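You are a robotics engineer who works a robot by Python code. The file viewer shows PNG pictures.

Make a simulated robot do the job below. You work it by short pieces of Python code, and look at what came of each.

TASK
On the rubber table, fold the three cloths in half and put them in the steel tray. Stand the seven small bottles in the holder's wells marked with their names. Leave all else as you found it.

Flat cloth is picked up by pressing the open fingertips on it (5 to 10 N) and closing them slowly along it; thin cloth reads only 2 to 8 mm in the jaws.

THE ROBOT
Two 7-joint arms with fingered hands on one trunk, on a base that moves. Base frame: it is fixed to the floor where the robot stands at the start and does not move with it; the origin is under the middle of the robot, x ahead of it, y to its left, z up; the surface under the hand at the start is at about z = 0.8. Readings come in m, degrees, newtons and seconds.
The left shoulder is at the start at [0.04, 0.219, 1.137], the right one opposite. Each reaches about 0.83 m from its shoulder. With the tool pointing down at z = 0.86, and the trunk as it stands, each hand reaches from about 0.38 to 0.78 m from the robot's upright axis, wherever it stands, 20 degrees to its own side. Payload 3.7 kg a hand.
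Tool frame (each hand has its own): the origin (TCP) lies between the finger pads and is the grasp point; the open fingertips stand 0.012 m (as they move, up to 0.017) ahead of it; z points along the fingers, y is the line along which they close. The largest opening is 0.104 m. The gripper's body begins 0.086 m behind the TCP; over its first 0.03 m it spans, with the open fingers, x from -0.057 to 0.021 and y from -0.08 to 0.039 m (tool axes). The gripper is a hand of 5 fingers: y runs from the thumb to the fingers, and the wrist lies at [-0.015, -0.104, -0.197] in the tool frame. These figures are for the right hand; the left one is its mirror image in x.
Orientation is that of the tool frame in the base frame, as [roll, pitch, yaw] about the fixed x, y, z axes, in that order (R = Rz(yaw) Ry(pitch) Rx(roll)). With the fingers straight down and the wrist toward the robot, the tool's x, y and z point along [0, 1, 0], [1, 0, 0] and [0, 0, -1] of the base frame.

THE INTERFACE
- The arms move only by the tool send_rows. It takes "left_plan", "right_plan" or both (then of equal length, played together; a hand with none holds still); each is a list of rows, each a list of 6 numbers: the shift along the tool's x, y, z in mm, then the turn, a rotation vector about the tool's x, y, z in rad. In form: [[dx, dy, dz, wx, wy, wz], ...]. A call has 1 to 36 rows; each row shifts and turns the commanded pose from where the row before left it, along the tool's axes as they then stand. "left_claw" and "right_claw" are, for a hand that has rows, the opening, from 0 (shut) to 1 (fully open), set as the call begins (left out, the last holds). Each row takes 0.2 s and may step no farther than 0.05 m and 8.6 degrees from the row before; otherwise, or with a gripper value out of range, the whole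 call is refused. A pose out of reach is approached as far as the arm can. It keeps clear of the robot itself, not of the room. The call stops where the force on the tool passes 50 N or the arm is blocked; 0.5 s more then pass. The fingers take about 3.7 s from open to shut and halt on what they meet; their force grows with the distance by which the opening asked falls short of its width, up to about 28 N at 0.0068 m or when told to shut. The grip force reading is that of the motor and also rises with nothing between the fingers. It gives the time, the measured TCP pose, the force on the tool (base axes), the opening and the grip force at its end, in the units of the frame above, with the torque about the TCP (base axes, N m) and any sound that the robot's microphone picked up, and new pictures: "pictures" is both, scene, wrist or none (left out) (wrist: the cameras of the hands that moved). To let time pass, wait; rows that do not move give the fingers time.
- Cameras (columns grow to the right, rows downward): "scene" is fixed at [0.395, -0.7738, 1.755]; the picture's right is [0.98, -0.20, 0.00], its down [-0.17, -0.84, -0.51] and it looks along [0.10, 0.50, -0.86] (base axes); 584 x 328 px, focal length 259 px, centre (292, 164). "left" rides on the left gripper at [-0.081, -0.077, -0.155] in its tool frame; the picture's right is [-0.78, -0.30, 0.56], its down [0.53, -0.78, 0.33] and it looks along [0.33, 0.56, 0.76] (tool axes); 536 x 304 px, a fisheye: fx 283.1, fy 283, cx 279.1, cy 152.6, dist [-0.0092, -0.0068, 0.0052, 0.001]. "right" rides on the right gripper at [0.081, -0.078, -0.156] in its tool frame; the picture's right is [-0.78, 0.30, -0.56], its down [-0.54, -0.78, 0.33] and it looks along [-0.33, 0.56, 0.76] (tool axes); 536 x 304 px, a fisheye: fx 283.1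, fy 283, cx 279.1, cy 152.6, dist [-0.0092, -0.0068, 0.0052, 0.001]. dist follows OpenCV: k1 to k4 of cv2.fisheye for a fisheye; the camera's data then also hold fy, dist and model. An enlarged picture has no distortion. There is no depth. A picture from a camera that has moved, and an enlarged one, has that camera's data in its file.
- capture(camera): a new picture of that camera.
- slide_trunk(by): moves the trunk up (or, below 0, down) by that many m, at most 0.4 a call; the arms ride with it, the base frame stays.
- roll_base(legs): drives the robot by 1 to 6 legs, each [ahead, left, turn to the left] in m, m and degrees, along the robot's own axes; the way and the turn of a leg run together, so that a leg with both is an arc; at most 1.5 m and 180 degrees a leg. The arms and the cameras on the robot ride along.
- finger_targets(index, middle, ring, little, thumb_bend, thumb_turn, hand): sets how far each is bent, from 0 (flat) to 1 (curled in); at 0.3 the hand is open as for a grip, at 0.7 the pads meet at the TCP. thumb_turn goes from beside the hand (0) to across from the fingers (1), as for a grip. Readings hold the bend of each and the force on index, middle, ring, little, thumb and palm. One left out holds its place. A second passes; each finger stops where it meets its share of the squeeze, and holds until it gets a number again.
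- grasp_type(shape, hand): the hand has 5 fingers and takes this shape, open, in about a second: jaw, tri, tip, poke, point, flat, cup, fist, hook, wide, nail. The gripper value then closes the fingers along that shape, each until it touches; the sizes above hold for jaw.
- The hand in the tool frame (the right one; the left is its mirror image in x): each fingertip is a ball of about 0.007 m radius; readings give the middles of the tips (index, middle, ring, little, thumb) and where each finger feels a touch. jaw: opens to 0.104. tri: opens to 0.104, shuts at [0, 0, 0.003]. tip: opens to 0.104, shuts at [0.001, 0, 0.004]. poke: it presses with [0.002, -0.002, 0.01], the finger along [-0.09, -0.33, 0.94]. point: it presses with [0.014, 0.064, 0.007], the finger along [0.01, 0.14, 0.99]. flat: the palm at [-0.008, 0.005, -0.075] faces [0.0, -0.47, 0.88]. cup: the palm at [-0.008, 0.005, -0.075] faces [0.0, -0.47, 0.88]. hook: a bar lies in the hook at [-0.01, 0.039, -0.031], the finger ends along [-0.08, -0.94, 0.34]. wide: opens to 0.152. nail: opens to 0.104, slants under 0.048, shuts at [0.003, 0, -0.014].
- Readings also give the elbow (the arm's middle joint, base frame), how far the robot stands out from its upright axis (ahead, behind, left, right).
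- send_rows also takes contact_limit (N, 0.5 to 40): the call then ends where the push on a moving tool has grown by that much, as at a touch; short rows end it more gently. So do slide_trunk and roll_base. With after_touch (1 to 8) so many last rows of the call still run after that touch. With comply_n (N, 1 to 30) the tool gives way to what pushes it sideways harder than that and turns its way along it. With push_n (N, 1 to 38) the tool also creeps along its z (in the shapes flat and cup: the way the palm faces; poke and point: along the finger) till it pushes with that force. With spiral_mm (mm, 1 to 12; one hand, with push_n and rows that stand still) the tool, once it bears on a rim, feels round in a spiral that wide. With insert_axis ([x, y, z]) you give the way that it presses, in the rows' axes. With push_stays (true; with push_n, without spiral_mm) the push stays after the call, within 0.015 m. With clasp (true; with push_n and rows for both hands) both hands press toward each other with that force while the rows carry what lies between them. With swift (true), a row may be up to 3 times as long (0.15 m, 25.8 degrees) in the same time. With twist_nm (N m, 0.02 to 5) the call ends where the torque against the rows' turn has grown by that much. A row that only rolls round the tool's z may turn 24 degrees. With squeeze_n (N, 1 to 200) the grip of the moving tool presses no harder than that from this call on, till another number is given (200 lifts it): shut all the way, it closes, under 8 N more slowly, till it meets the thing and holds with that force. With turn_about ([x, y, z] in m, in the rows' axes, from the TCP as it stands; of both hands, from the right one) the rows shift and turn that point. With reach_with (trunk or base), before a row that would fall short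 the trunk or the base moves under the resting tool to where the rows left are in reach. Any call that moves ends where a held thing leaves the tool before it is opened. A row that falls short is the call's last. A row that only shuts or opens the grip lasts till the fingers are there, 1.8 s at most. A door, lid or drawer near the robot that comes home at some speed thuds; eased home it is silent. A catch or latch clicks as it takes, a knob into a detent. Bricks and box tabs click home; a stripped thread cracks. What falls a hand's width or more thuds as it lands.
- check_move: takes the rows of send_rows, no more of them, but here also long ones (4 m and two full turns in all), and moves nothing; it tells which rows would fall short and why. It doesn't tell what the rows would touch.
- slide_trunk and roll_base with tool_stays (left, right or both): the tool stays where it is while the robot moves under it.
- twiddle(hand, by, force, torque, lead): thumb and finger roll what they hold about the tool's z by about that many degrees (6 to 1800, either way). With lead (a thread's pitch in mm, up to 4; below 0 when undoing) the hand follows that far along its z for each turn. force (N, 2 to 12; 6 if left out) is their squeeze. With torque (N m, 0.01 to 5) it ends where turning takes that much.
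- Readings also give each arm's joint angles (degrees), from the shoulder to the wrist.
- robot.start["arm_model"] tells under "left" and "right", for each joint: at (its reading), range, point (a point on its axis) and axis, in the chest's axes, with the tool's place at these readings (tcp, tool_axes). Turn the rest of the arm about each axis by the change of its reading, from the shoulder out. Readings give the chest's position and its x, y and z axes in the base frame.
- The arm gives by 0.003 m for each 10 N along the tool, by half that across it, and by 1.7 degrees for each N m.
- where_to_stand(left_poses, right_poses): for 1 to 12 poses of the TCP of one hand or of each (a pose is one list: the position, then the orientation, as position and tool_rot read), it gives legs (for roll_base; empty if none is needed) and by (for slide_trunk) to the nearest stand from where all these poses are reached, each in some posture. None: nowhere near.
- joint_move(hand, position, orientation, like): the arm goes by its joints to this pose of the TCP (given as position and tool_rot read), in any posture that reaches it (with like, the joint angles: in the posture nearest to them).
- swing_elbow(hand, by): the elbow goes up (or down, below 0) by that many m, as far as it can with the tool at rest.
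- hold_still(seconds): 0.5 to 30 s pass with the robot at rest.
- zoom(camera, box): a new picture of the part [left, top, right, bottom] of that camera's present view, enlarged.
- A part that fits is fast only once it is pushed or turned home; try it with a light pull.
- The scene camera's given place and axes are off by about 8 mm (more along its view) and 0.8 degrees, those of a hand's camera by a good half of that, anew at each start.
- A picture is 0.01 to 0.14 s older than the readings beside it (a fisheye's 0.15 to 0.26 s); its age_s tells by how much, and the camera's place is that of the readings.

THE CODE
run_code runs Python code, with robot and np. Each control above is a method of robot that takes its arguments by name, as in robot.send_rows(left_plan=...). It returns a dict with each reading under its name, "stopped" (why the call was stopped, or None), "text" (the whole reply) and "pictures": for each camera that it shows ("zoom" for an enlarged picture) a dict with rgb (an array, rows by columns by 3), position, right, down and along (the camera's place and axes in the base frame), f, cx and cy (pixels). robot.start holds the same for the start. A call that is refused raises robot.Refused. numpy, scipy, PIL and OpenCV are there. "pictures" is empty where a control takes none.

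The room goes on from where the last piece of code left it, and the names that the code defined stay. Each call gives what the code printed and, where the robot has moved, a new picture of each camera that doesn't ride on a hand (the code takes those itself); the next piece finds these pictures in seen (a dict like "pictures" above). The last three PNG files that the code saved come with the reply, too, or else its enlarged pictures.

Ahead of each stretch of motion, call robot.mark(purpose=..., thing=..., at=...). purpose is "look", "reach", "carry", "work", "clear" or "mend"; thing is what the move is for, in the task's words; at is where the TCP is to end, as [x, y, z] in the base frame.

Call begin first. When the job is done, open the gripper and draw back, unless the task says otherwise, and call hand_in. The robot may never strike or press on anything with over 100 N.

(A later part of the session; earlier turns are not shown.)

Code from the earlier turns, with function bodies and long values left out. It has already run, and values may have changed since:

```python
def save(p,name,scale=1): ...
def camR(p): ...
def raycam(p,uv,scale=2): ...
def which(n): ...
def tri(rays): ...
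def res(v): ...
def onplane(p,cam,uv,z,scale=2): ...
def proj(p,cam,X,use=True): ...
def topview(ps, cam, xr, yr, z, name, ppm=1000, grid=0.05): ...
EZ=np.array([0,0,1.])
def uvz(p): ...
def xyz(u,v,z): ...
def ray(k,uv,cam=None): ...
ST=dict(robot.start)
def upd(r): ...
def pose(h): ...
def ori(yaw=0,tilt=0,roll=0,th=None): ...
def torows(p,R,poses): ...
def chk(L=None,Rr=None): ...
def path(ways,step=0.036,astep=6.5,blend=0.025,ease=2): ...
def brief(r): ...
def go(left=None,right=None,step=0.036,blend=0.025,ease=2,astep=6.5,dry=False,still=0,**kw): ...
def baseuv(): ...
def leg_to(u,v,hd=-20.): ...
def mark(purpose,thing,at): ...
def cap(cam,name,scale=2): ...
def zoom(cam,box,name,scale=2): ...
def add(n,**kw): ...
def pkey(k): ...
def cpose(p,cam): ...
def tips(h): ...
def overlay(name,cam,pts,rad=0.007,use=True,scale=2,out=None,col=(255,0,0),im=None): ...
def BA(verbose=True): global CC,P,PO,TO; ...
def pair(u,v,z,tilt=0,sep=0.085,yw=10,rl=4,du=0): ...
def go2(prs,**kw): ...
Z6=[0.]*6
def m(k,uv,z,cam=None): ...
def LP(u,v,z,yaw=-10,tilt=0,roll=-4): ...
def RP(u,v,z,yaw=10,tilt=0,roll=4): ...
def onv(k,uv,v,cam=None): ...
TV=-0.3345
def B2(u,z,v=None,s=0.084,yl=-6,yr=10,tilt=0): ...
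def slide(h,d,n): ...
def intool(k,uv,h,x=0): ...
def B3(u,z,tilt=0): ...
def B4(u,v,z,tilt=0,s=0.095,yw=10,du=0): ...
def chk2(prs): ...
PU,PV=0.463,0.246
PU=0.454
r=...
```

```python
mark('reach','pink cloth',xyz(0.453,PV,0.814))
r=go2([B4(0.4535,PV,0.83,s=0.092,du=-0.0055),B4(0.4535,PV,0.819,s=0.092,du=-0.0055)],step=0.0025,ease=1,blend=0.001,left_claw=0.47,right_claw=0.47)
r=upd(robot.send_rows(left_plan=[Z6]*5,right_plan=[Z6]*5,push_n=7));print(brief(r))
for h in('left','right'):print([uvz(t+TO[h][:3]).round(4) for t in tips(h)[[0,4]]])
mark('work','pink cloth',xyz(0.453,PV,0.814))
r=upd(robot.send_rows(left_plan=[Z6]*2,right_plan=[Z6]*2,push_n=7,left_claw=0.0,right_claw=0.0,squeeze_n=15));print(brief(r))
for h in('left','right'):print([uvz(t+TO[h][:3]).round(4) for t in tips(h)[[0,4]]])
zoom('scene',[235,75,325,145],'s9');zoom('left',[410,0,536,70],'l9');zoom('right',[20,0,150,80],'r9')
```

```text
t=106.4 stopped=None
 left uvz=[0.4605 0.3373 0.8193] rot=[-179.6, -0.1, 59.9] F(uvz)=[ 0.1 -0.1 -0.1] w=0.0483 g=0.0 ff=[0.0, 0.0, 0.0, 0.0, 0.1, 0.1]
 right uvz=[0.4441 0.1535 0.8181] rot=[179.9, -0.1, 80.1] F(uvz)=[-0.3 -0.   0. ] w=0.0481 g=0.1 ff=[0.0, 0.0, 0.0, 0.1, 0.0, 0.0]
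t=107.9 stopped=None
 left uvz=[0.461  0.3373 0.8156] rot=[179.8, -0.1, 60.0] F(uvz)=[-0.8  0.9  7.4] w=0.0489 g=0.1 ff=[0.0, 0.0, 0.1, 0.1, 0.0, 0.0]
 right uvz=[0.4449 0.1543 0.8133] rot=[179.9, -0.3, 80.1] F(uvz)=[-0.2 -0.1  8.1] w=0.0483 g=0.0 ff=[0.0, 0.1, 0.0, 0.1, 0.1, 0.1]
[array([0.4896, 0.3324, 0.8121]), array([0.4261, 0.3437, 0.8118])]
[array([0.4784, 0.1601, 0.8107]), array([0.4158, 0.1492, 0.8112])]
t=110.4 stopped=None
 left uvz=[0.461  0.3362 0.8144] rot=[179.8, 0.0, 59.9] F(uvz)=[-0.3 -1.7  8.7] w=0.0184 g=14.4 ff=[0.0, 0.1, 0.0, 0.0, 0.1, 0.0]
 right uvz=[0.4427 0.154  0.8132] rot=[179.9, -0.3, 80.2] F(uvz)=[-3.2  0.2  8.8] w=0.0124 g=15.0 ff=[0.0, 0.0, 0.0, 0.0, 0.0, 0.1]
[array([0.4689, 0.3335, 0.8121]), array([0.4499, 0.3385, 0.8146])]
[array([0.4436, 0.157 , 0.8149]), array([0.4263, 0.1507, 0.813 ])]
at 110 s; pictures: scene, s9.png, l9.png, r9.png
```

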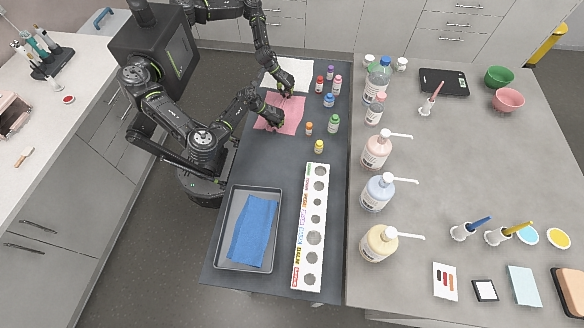

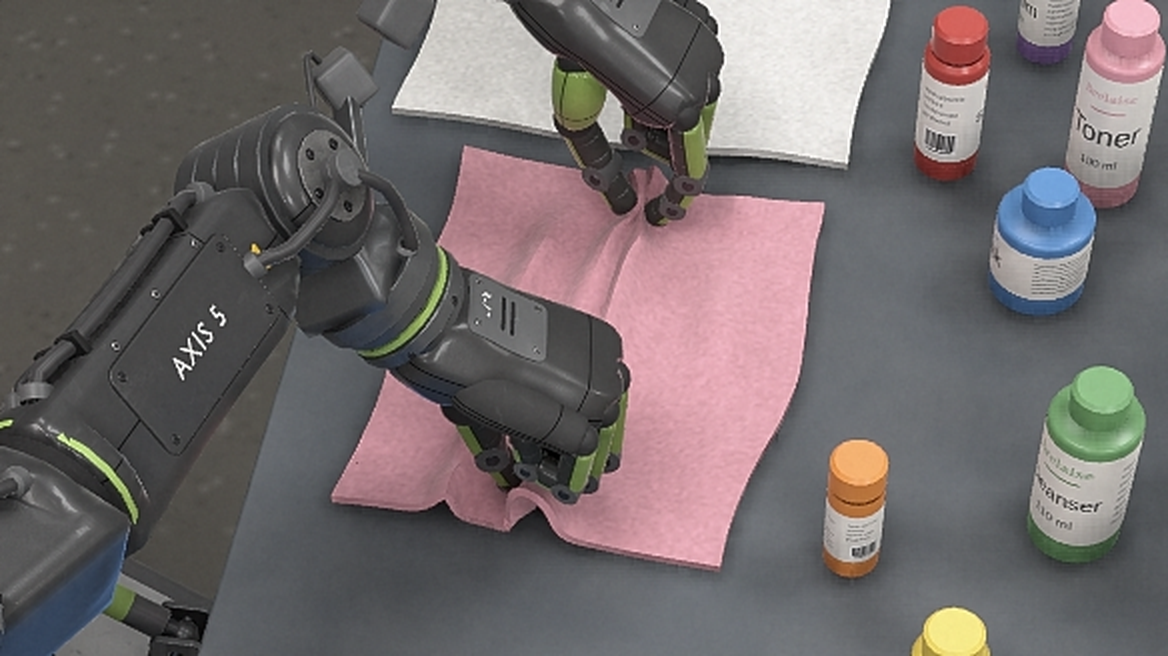

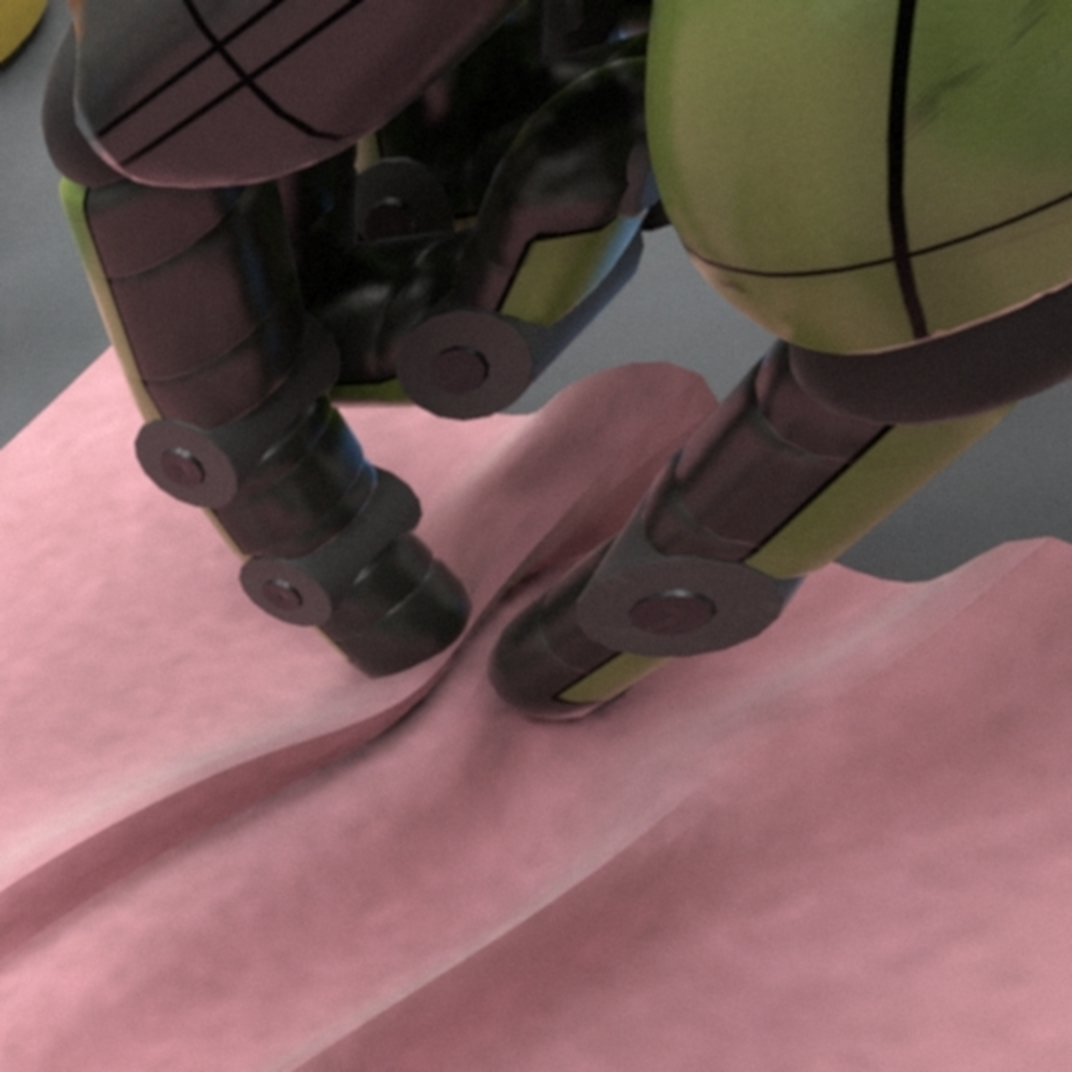

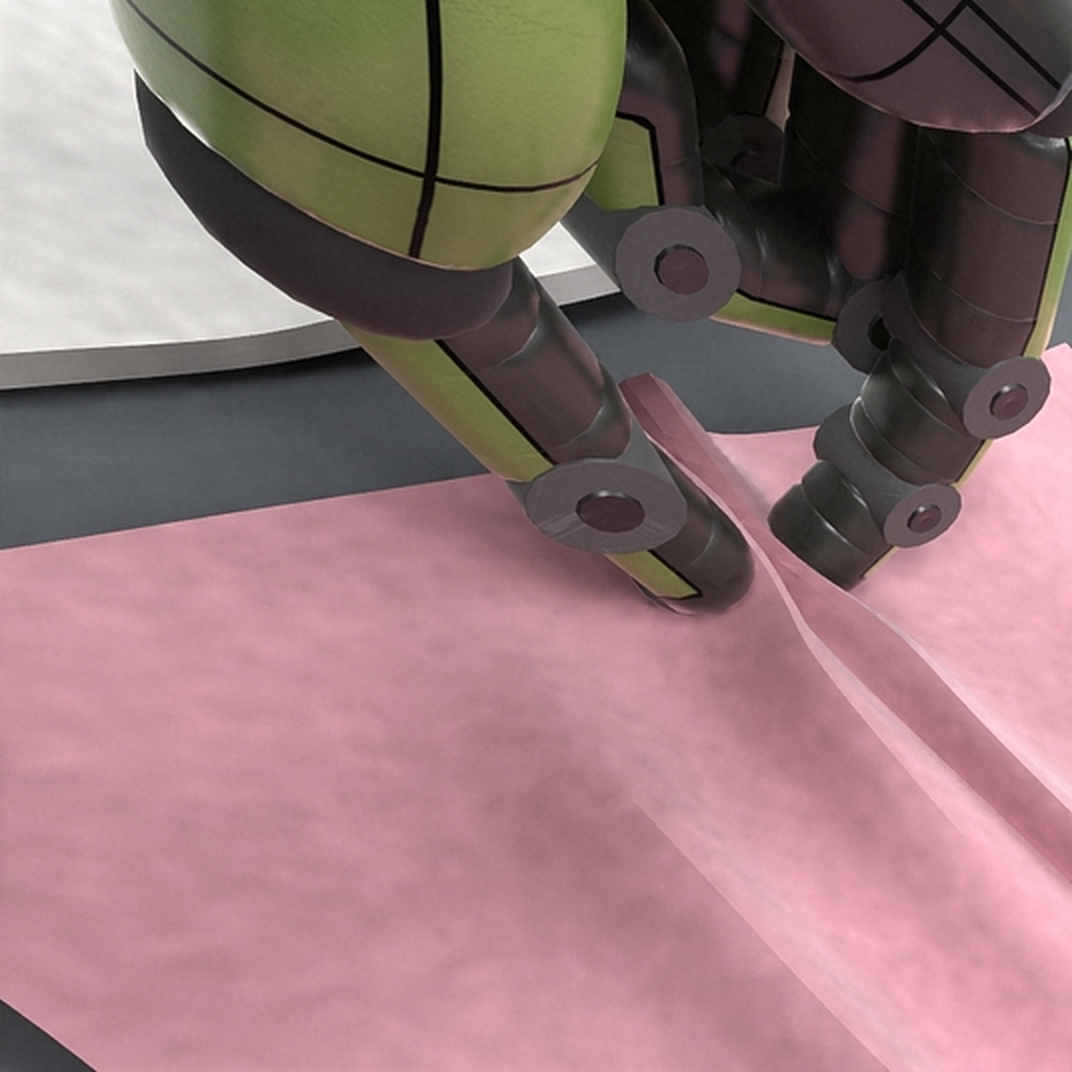

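```python
def up(h,d,n): return slide(h,d*EZ,n)
r=upd(robot.send_rows(left_plan=up('left',0.035,7),right_plan=up('right',0.035,7)));print(brief(r))
zoom('scene',[235,75,325,145],'s9');zoom('left',[400,0,536,90],'l9');zoom('right',[10,0,160,100],'r9')
```

```text
t=112.2 stopped=None
 left uvz=[0.4612 0.3371 0.8453] rot=[-179.9, -0.1, 60.0] F(uvz)=[ 0.1 -0.3 -0.3] w=0.0108 g=14.2 ff=[0.0, 0.1, 0.1, 0.0, 0.0, 0.0]
 right uvz=[0.4445 0.1534 0.8447] rot=[179.8, -0.1, 80.1] F(uvz)=[ 0.2 -0.  -0.4] w=0.0000 g=15.1 ff=[0.0, 0.1, 0.0, 0.1, 0.1, 0.0]
at 112 s; pictures: scene, s9.png, l9.png, r9.png
```

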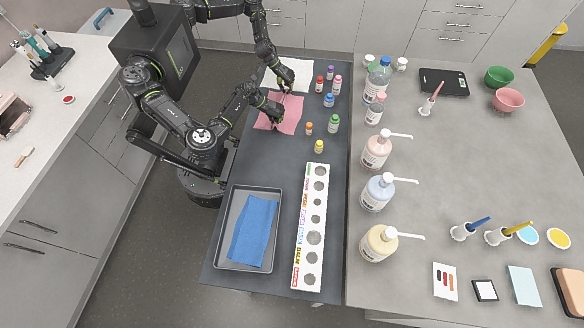

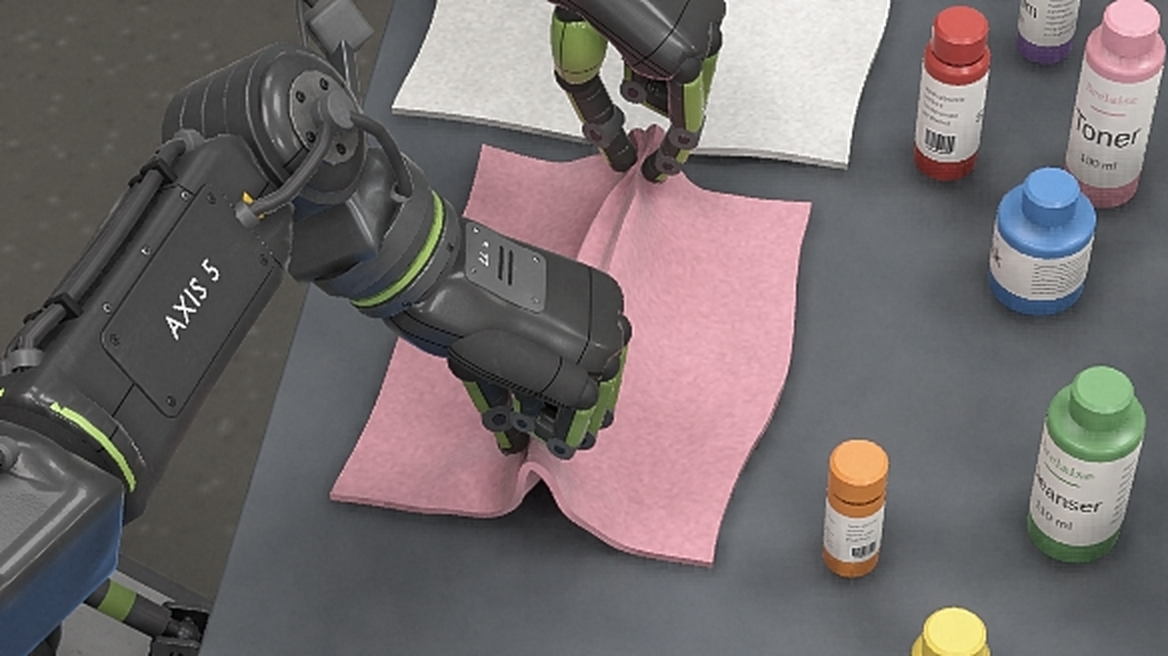

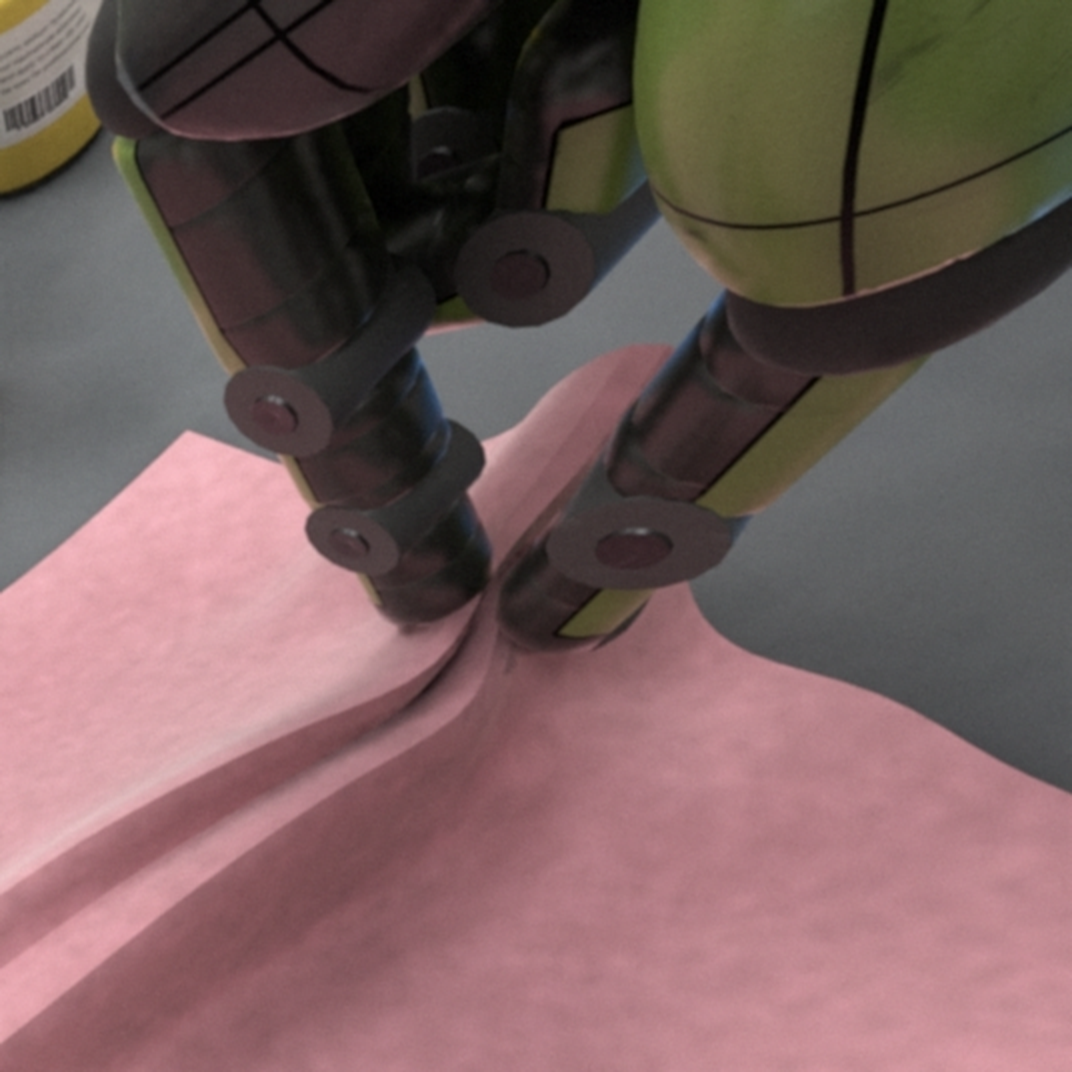

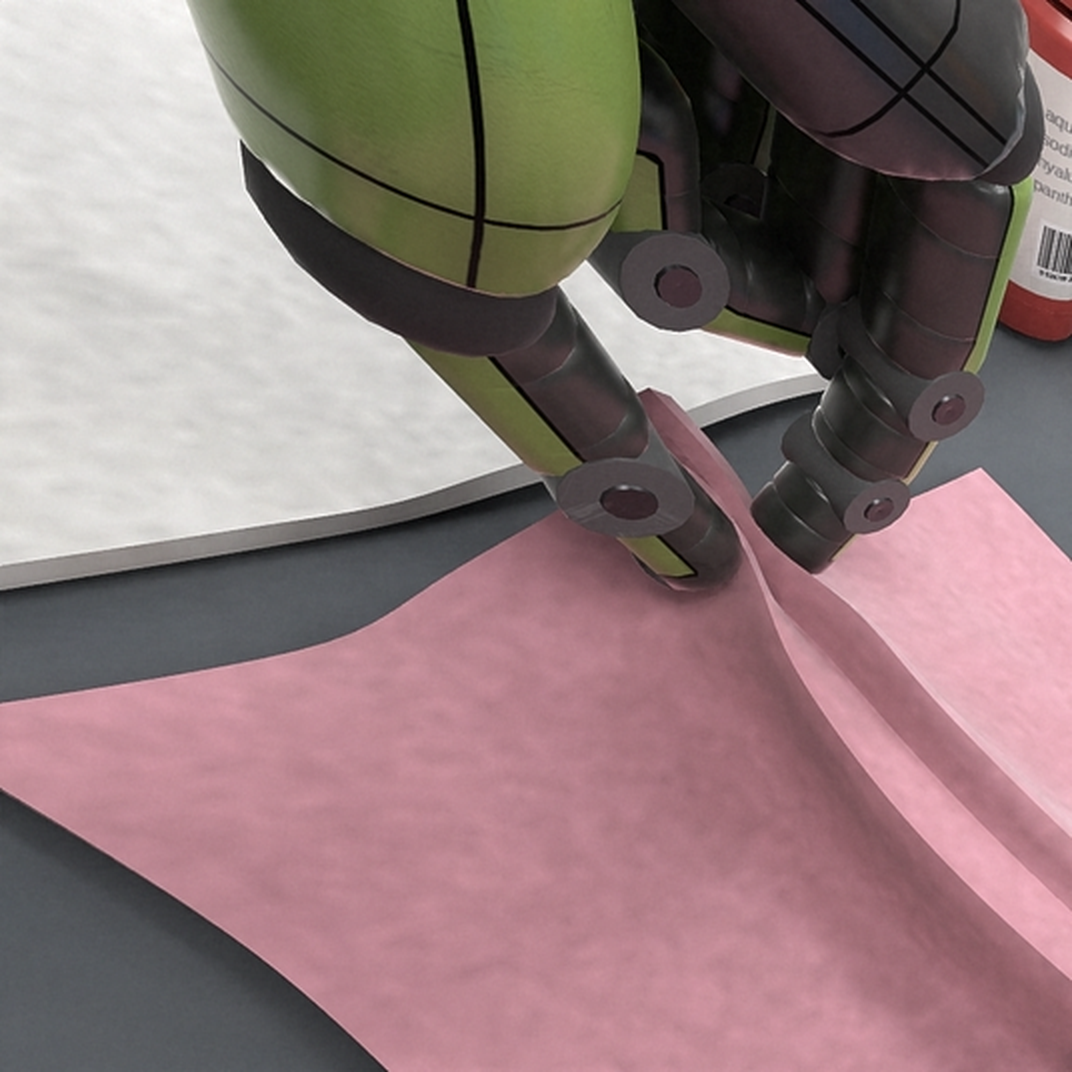

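```python
mark('work','pink cloth',xyz(0.47,0.15,0.975))
r=go2([B4(0.455,PV,0.93,s=0.092,du=-0.002),B4(0.46,PV-0.02,0.972,s=0.092,du=0.002),B4(0.48,0.12,0.978,s=0.092,du=0.002)],step=0.024,blend=0.015)
zoom('scene',[235,90,325,160],'s9');cap('left','La');cap('right','Ra')
```

```text
t=116.0 stopped=None
 left uvz=[0.4793 0.2115 0.9774] rot=[179.7, 0.1, 60.1] F(uvz)=[-0.  -0.5  0.1] w=0.0108 g=14.5 ff=[0.0, 0.0, 0.1, 0.0, 0.1, 0.0]
 right uvz=[0.4778 0.0279 0.976 ] rot=[-179.8, 0.0, 79.9] F(uvz)=[-0.4  0.1 -0.1] w=0.0000 g=15.1 ff=[0.1, 0.0, 0.0, 0.0, 0.0, 0.0]
at 117 s; pictures: scene, s9.png, La.png, Ra.png
```

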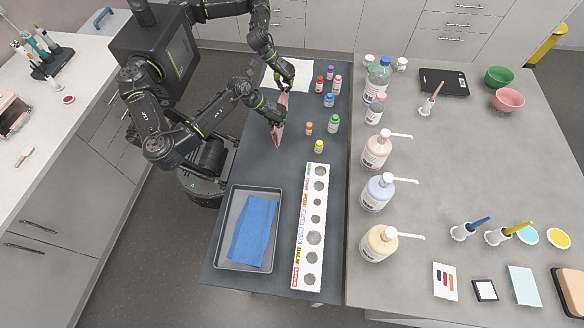

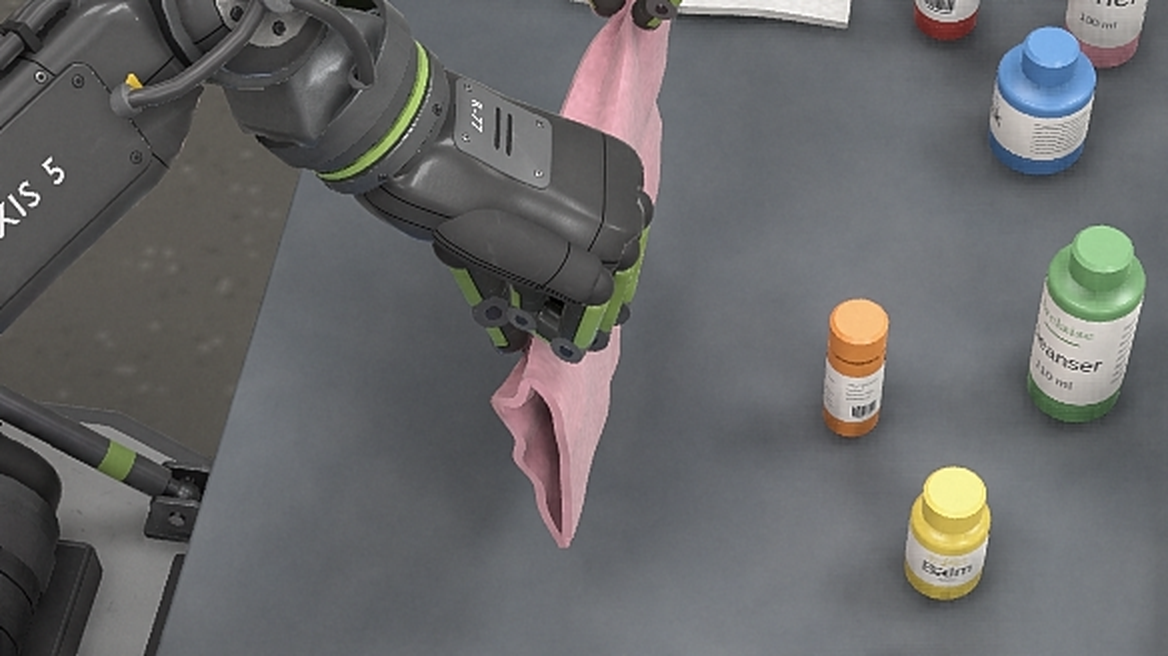

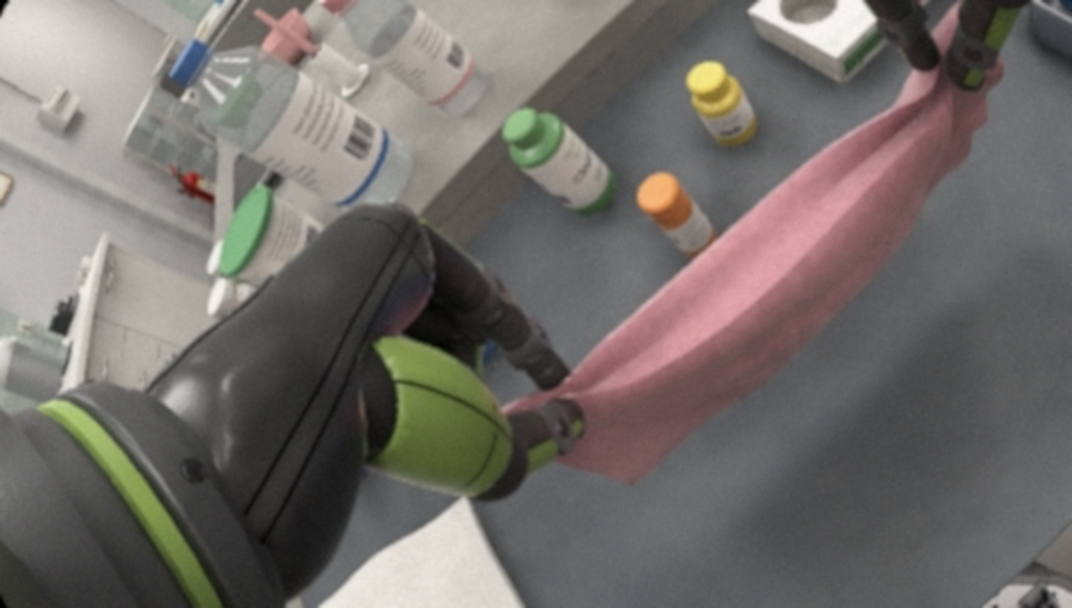

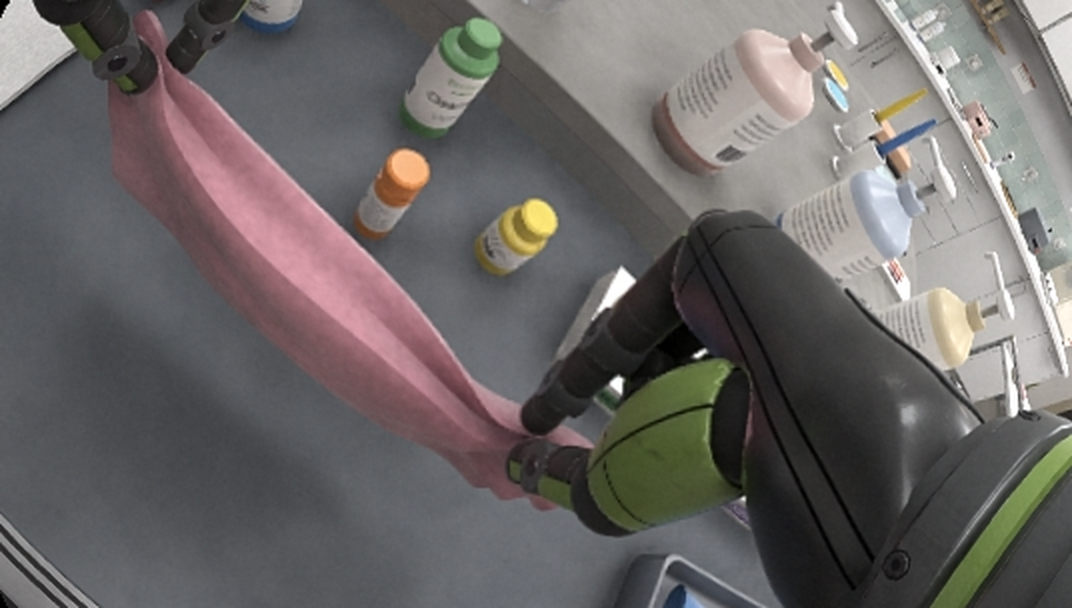

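```python
mark('carry','pink cloth',xyz(0.40,TV,0.845))
r=upd(robot.roll_base(legs=[leg_to(-0.03,-0.235,-19.6)]));print(brief(r),baseuv())
def B5(u,z,tilt=0): return B4(u,TV,z,tilt,s=0.092,du=0.002)
w=[B5(0.585,0.975),B5(0.59,0.92),B5(0.54,0.888),B5(0.48,0.866),B5(0.425,0.856)]
print(go2(w,dry=True,step=0.024,blend=0.014)[1][:150])
if r['stopped'] is None: r=go2(w,step=0.024,blend=0.014)
zoom('scene',[215,180,290,275],'s9');cap('left','La');cap('right','Ra')
```

```text
t=119.6 stopped=None
 left uvz=[ 0.4791 -0.248   0.9778] rot=[179.8, -0.1, 59.6] F(uvz)=[ 0.5 -0.7 -0.1] w=0.0108 g=15.4 ff=[0.0, 0.1, 0.0, 0.0, 0.0, 0.0]
 right uvz=[ 0.476  -0.4313  0.9764] rot=[-179.8, 0.0, 79.5] F(uvz)=[ 0.1 -0.4 -0.3] w=0.0000 g=14.9 ff=[0.0, 0.1, 0.0, 0.0, 0.0, 0.0] (array([-0.02832835, -0.2391089 ]), -20.0)
every row is in reach
left fingertips at the last pose, as now bent (base frame): [[0.324, -0.381, 0.854], [0.319, -0.364, 0.915], [0.326, -0.35, 0.92
t=124.9 stopped=None
 left uvz=[ 0.4253 -0.242   0.8566] rot=[-180.0, 0.0, 59.9] F(uvz)=[ 0.5 -0.6 -0.3] w=0.0108 g=15.5 ff=[0.0, 0.0, 0.0, 0.0, 0.1, 0.0]
 right uvz=[ 0.4241 -0.4267  0.8545] rot=[-179.9, 0.1, 79.9] F(uvz)=[0.  0.2 0.2] w=0.0000 g=15.3 ff=[0.0, 0.0, 0.0, 0.0, 0.0, 0.0]
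at 125 s; pictures: scene, s9.png, La.png, Ra.png
```

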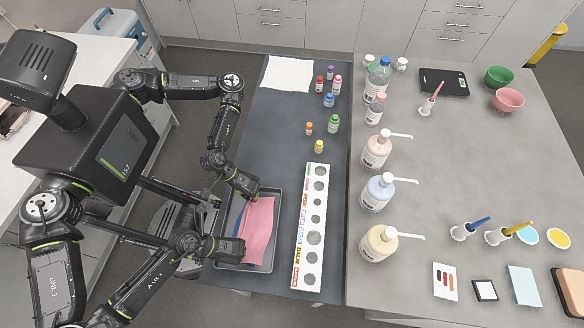

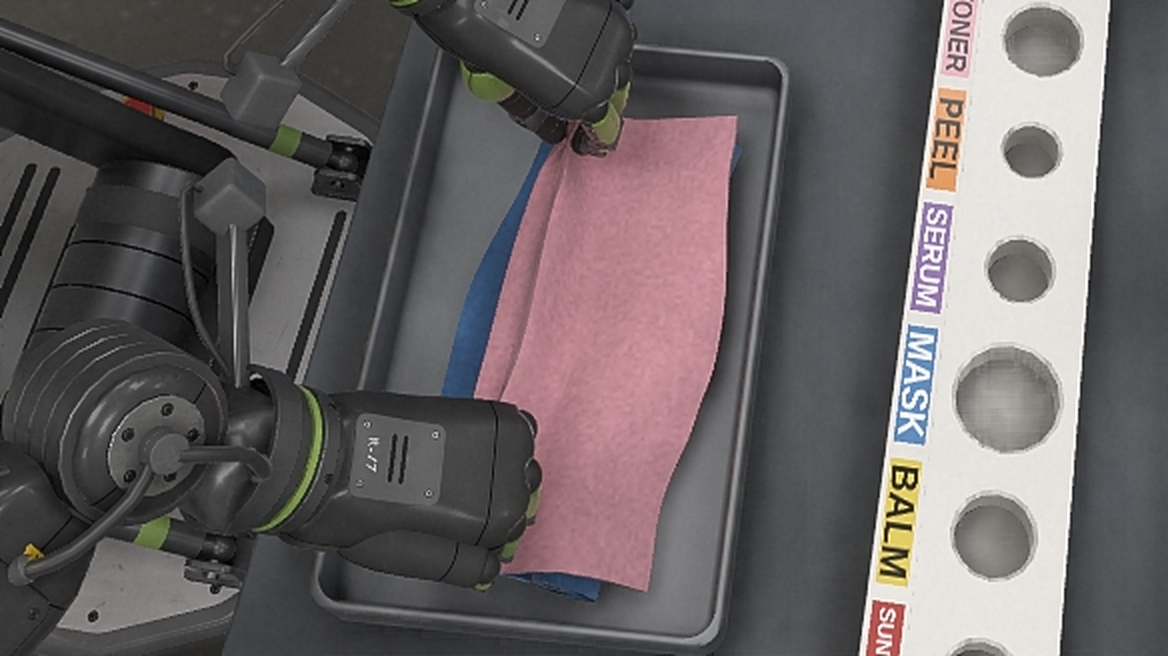

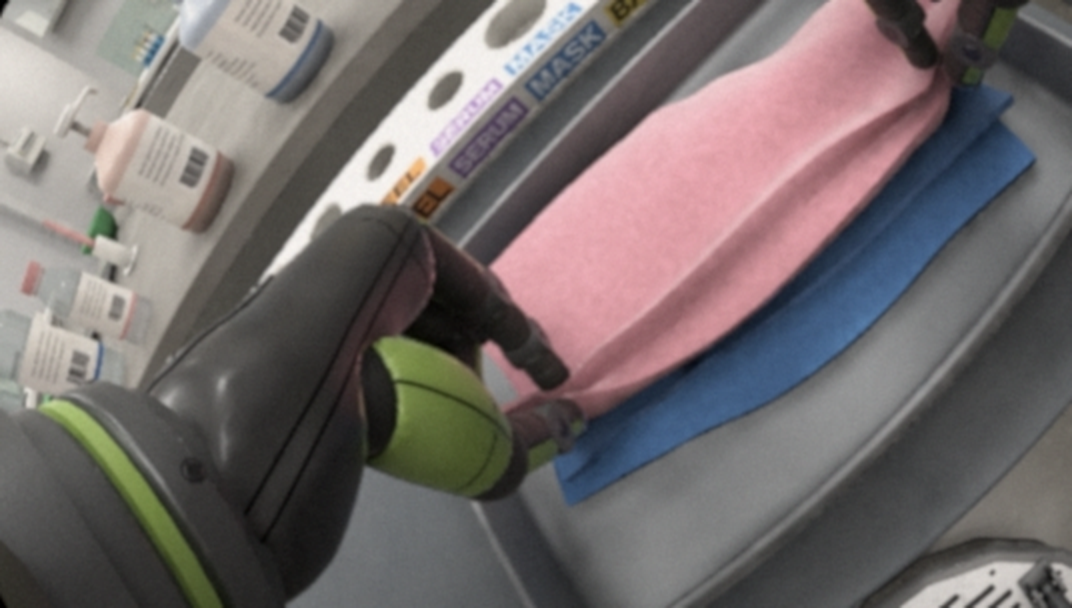

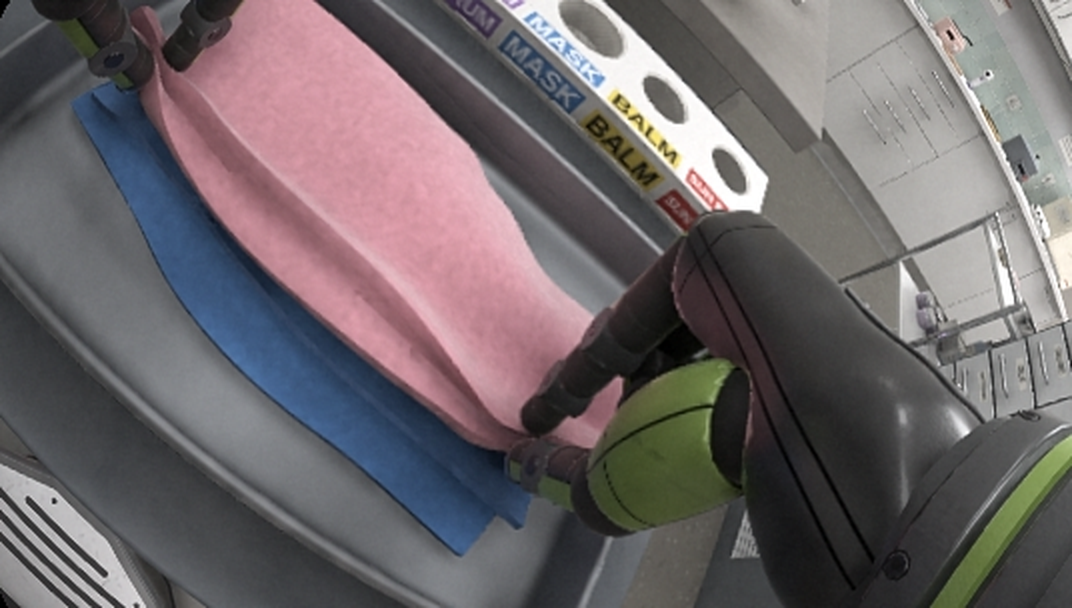

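```python
print('blue botR',uvz(tri([ray('La',(1035,160)),ray('Ra',(462,556))])),m('Ra',(462,556),.803),'topR',m('Ra',(519,529),.81),'botL',m('Ra',(73,103),.803),'topL',m('Ra',(98,91),.81))
print('blue foldR',m('s9',(598,600),.812,'scene'),'pink topR',m('s9',(648,591),.815,'scene'),'pink topL',m('s9',(737,115),.825,'scene'))
zoom('scene',[235,245,280,275],'s8')
```

```text
blue botR [ 0.37988978 -0.44125166  0.81173567] [ 0.3784 -0.4455  0.803 ] topR [ 0.3995 -0.4581  0.81  ] botL [ 0.4052 -0.1987  0.803 ] topL [ 0.4148 -0.2068  0.81  ]
blue foldR [ 0.493  -0.4686  0.812 ] pink topR [ 0.5168 -0.4611  0.815 ] pink topL [ 0.5136 -0.2089  0.825 ]
at 125 s; pictures: s8.png
```

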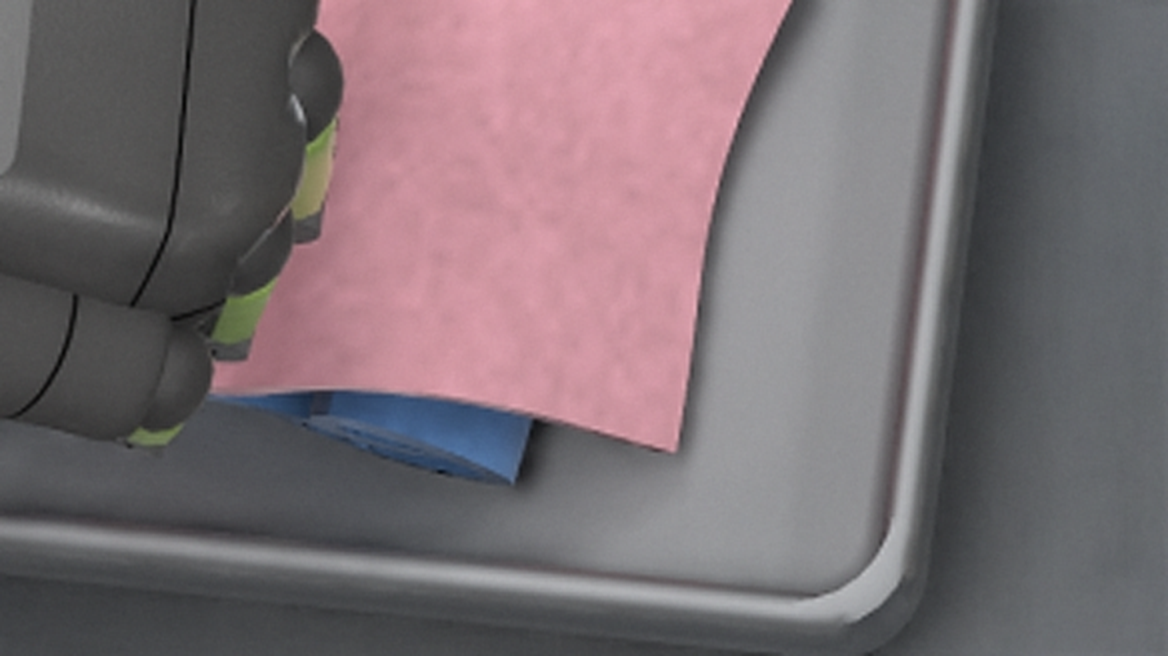

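```python
r=go2([B5(0.409,0.842,6)],step=0.009,ease=1)
mark('clear','pink cloth',xyz(0.43,TV+0.05,0.95))
r=upd(robot.send_rows(left_plan=[Z6],right_plan=[Z6],left_claw=0.3,right_claw=0.3));print(brief(r))
r=go2([B5(0.405,0.87,4),B4(0.44,TV+0.10,0.95,s=0.092)],step=0.028,blend=0.012,left_claw=0.47,right_claw=0.47)
zoom('scene',[215,180,290,275],'s9');zoom('scene',[225,243,275,275],'s8');cap('right','Ra')
```

```text
t=126.8 stopped=None
 left uvz=[ 0.41   -0.2447  0.8428] rot=[174.1, -0.2, 59.9] F(uvz)=[0.5 0.2 0.7] w=0.0105 g=15.4 ff=[0.1, 0.0, 0.0, 0.0, 0.0, 0.0]
 right uvz=[ 0.4067 -0.4272  0.8417] rot=[174.1, -0.1, 79.9] F(uvz)=[-0.1  0.2  0.3] w=0.0000 g=15.0 ff=[0.0, 0.1, 0.0, 0.0, 0.0, 0.0]
t=128.1 stopped=None
 left uvz=[ 0.41   -0.2447  0.8428] rot=[174.1, -0.2, 59.9] F(uvz)=[0.5 0.2 0.6] w=0.0305 g=0.1 ff=[0.0, 0.1, 0.1, 0.0, 0.0, 0.0]
 right uvz=[ 0.4074 -0.4271  0.8415] rot=[174.1, -0.1, 80.0] F(uvz)=[-0.1  0.1 -0.2] w=0.0338 g=0.0 ff=[0.0, 0.0, 0.0, 0.0, 0.0, 0.0]
t=131.1 stopped=None
 left uvz=[ 0.4416 -0.1418  0.9492] rot=[179.7, 0.5, 60.2] F(uvz)=[-0.2 -0.2  0. ] w=0.0467 g=0.0 ff=[0.0, 0.1, 0.1, 0.0, 0.1, 0.0]
 right uvz=[ 0.436  -0.3275  0.949 ] rot=[179.7, 0.1, 79.9] F(uvz)=[-0.2  0.2 -0.1] w=0.0491 g=0.1 ff=[0.0, 0.1, 0.1, 0.0, 0.0, 0.0]
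at 131 s; pictures: scene, s9.png, s8.png, Ra.png
```

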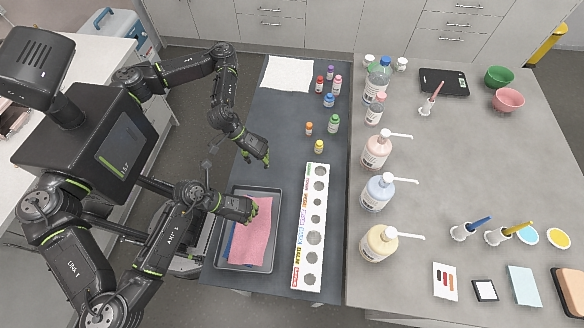

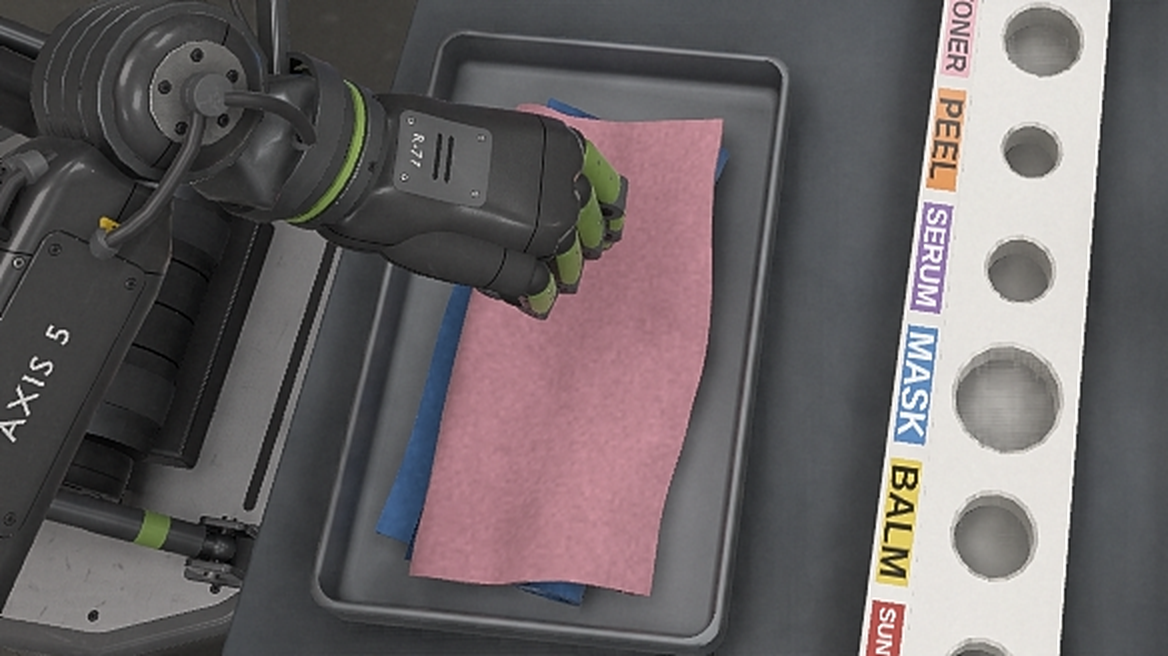

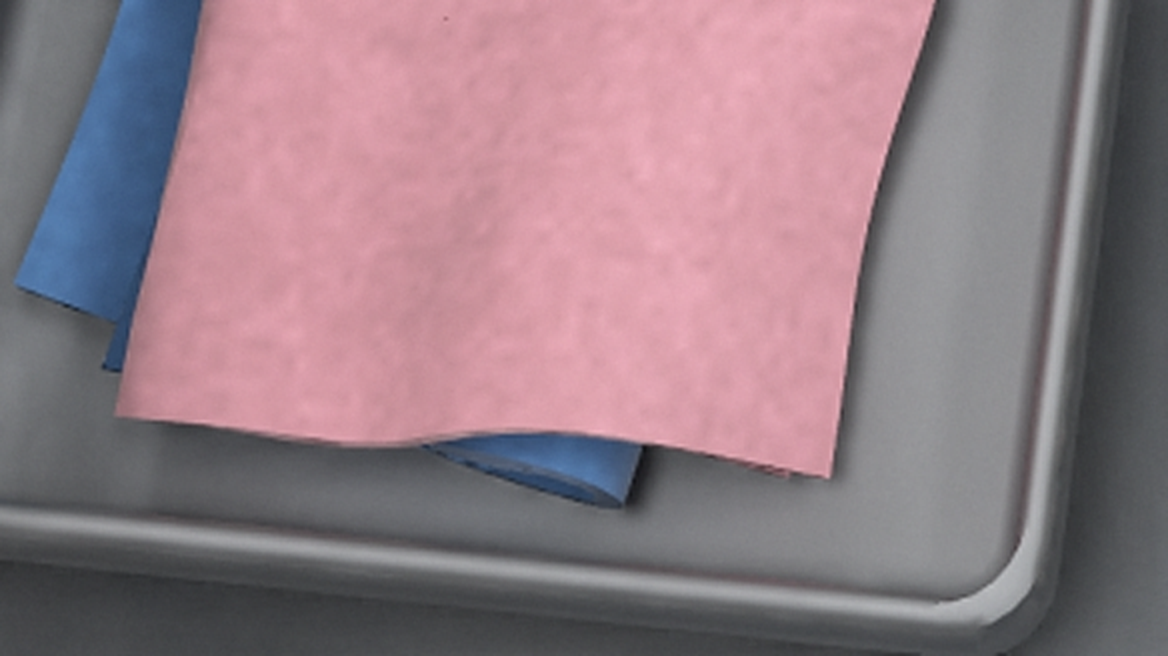

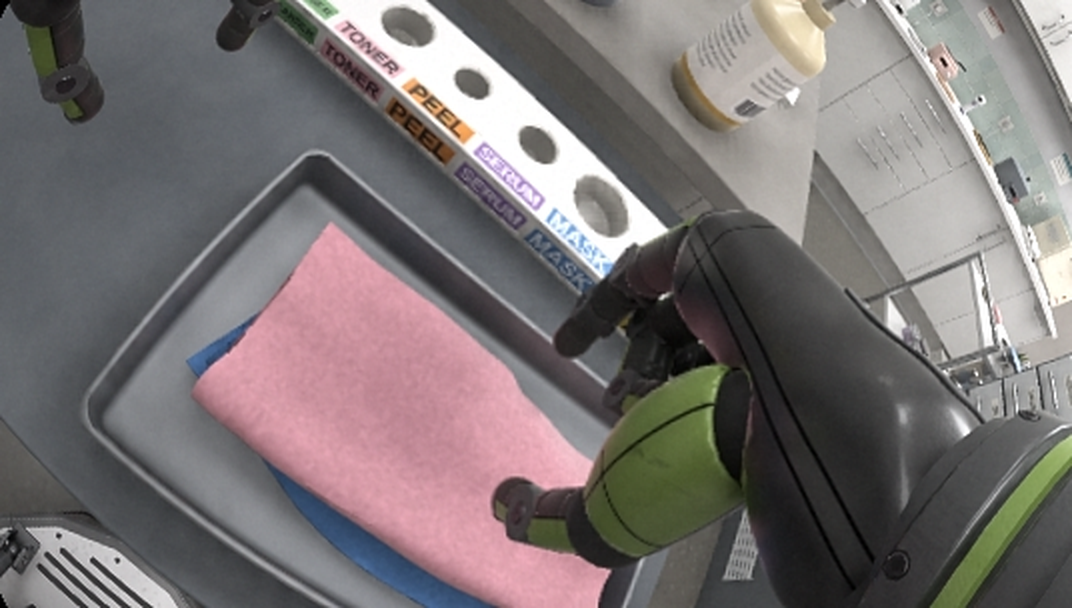

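```python
WU,WV=0.449,0.524
mark('reach','white cloth',xyz(WU,WV,0.814))
r=upd(robot.roll_base(legs=[leg_to(-0.03,0.45)]));print(brief(r),baseuv())
assert r['stopped'] is None
r=go2([B4(WU,WV,0.87,s=0.092),B4(WU,WV,0.819,s=0.092)],blend=0.015,step=0.03,left_claw=0.49,right_claw=0.49)
r=upd(robot.send_rows(left_plan=[Z6]*5,right_plan=[Z6]*5,push_n=7));print(brief(r))
for h in('left','right'):print([uvz(t+TO[h][:3]).round(4) for t in tips(h)[[0,4]]])
zoom('scene',[245,45,325,110],'s9')
T=np.r_[tips('left')[[0,4]]+TO['left'][:3],tips('right')[[0,4]]+TO['right'][:3]];overlay('s9','scene',T);
```

```text
t=135.2 stopped=None
 left uvz=[0.4479 0.5391 0.9499] rot=[179.8, 0.3, 59.7] F(uvz)=[0.3 0.1 0.2] w=0.0467 g=0.0 ff=[0.0, 0.1, 0.0, 0.0, 0.0, 0.0]
 right uvz=[0.4401 0.353  0.9482] rot=[179.7, 0.0, 79.4] F(uvz)=[ 0.1 -0.3 -0.2] w=0.0491 g=0.1 ff=[0.0, 0.0, 0.1, 0.1, 0.1, 0.1] (array([-0.02753976,  0.44757279]), -20.4)
t=137.9 stopped=None
 left uvz=[0.4516 0.6162 0.8195] rot=[-180.0, 0.0, 60.1] F(uvz)=[ 0.4 -0.1  0.4] w=0.0494 g=0.1 ff=[0.1, 0.0, 0.0, 0.0, 0.0, 0.1]
 right uvz=[0.4451 0.4328 0.8179] rot=[179.8, 0.0, 79.9] F(uvz)=[-0.1 -0.1  0.4] w=0.0505 g=0.1 ff=[0.1, 0.0, 0.0, 0.0, 0.0, 0.1]
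t=139.4 stopped=None
 left uvz=[0.4523 0.6158 0.8156] rot=[179.7, 0.0, 60.0] F(uvz)=[-0.6  0.2  7. ] w=0.0502 g=0.1 ff=[0.0, 0.0, 0.0, 0.0, 0.0, 0.0]
 right uvz=[0.4452 0.434  0.814 ] rot=[179.8, -0.2, 80.1] F(uvz)=[-0.5  0.2  8.2] w=0.0478 g=0.0 ff=[0.0, 0.0, 0.0, 0.0, 0.1, 0.0]
[array([0.4812, 0.6111, 0.8115]), array([0.4183, 0.6226, 0.8121])]
[array([0.4789, 0.4403, 0.8103]), array([0.4165, 0.4282, 0.8122])]
at 139 s; pictures: scene, s9.png, s9o.png
```

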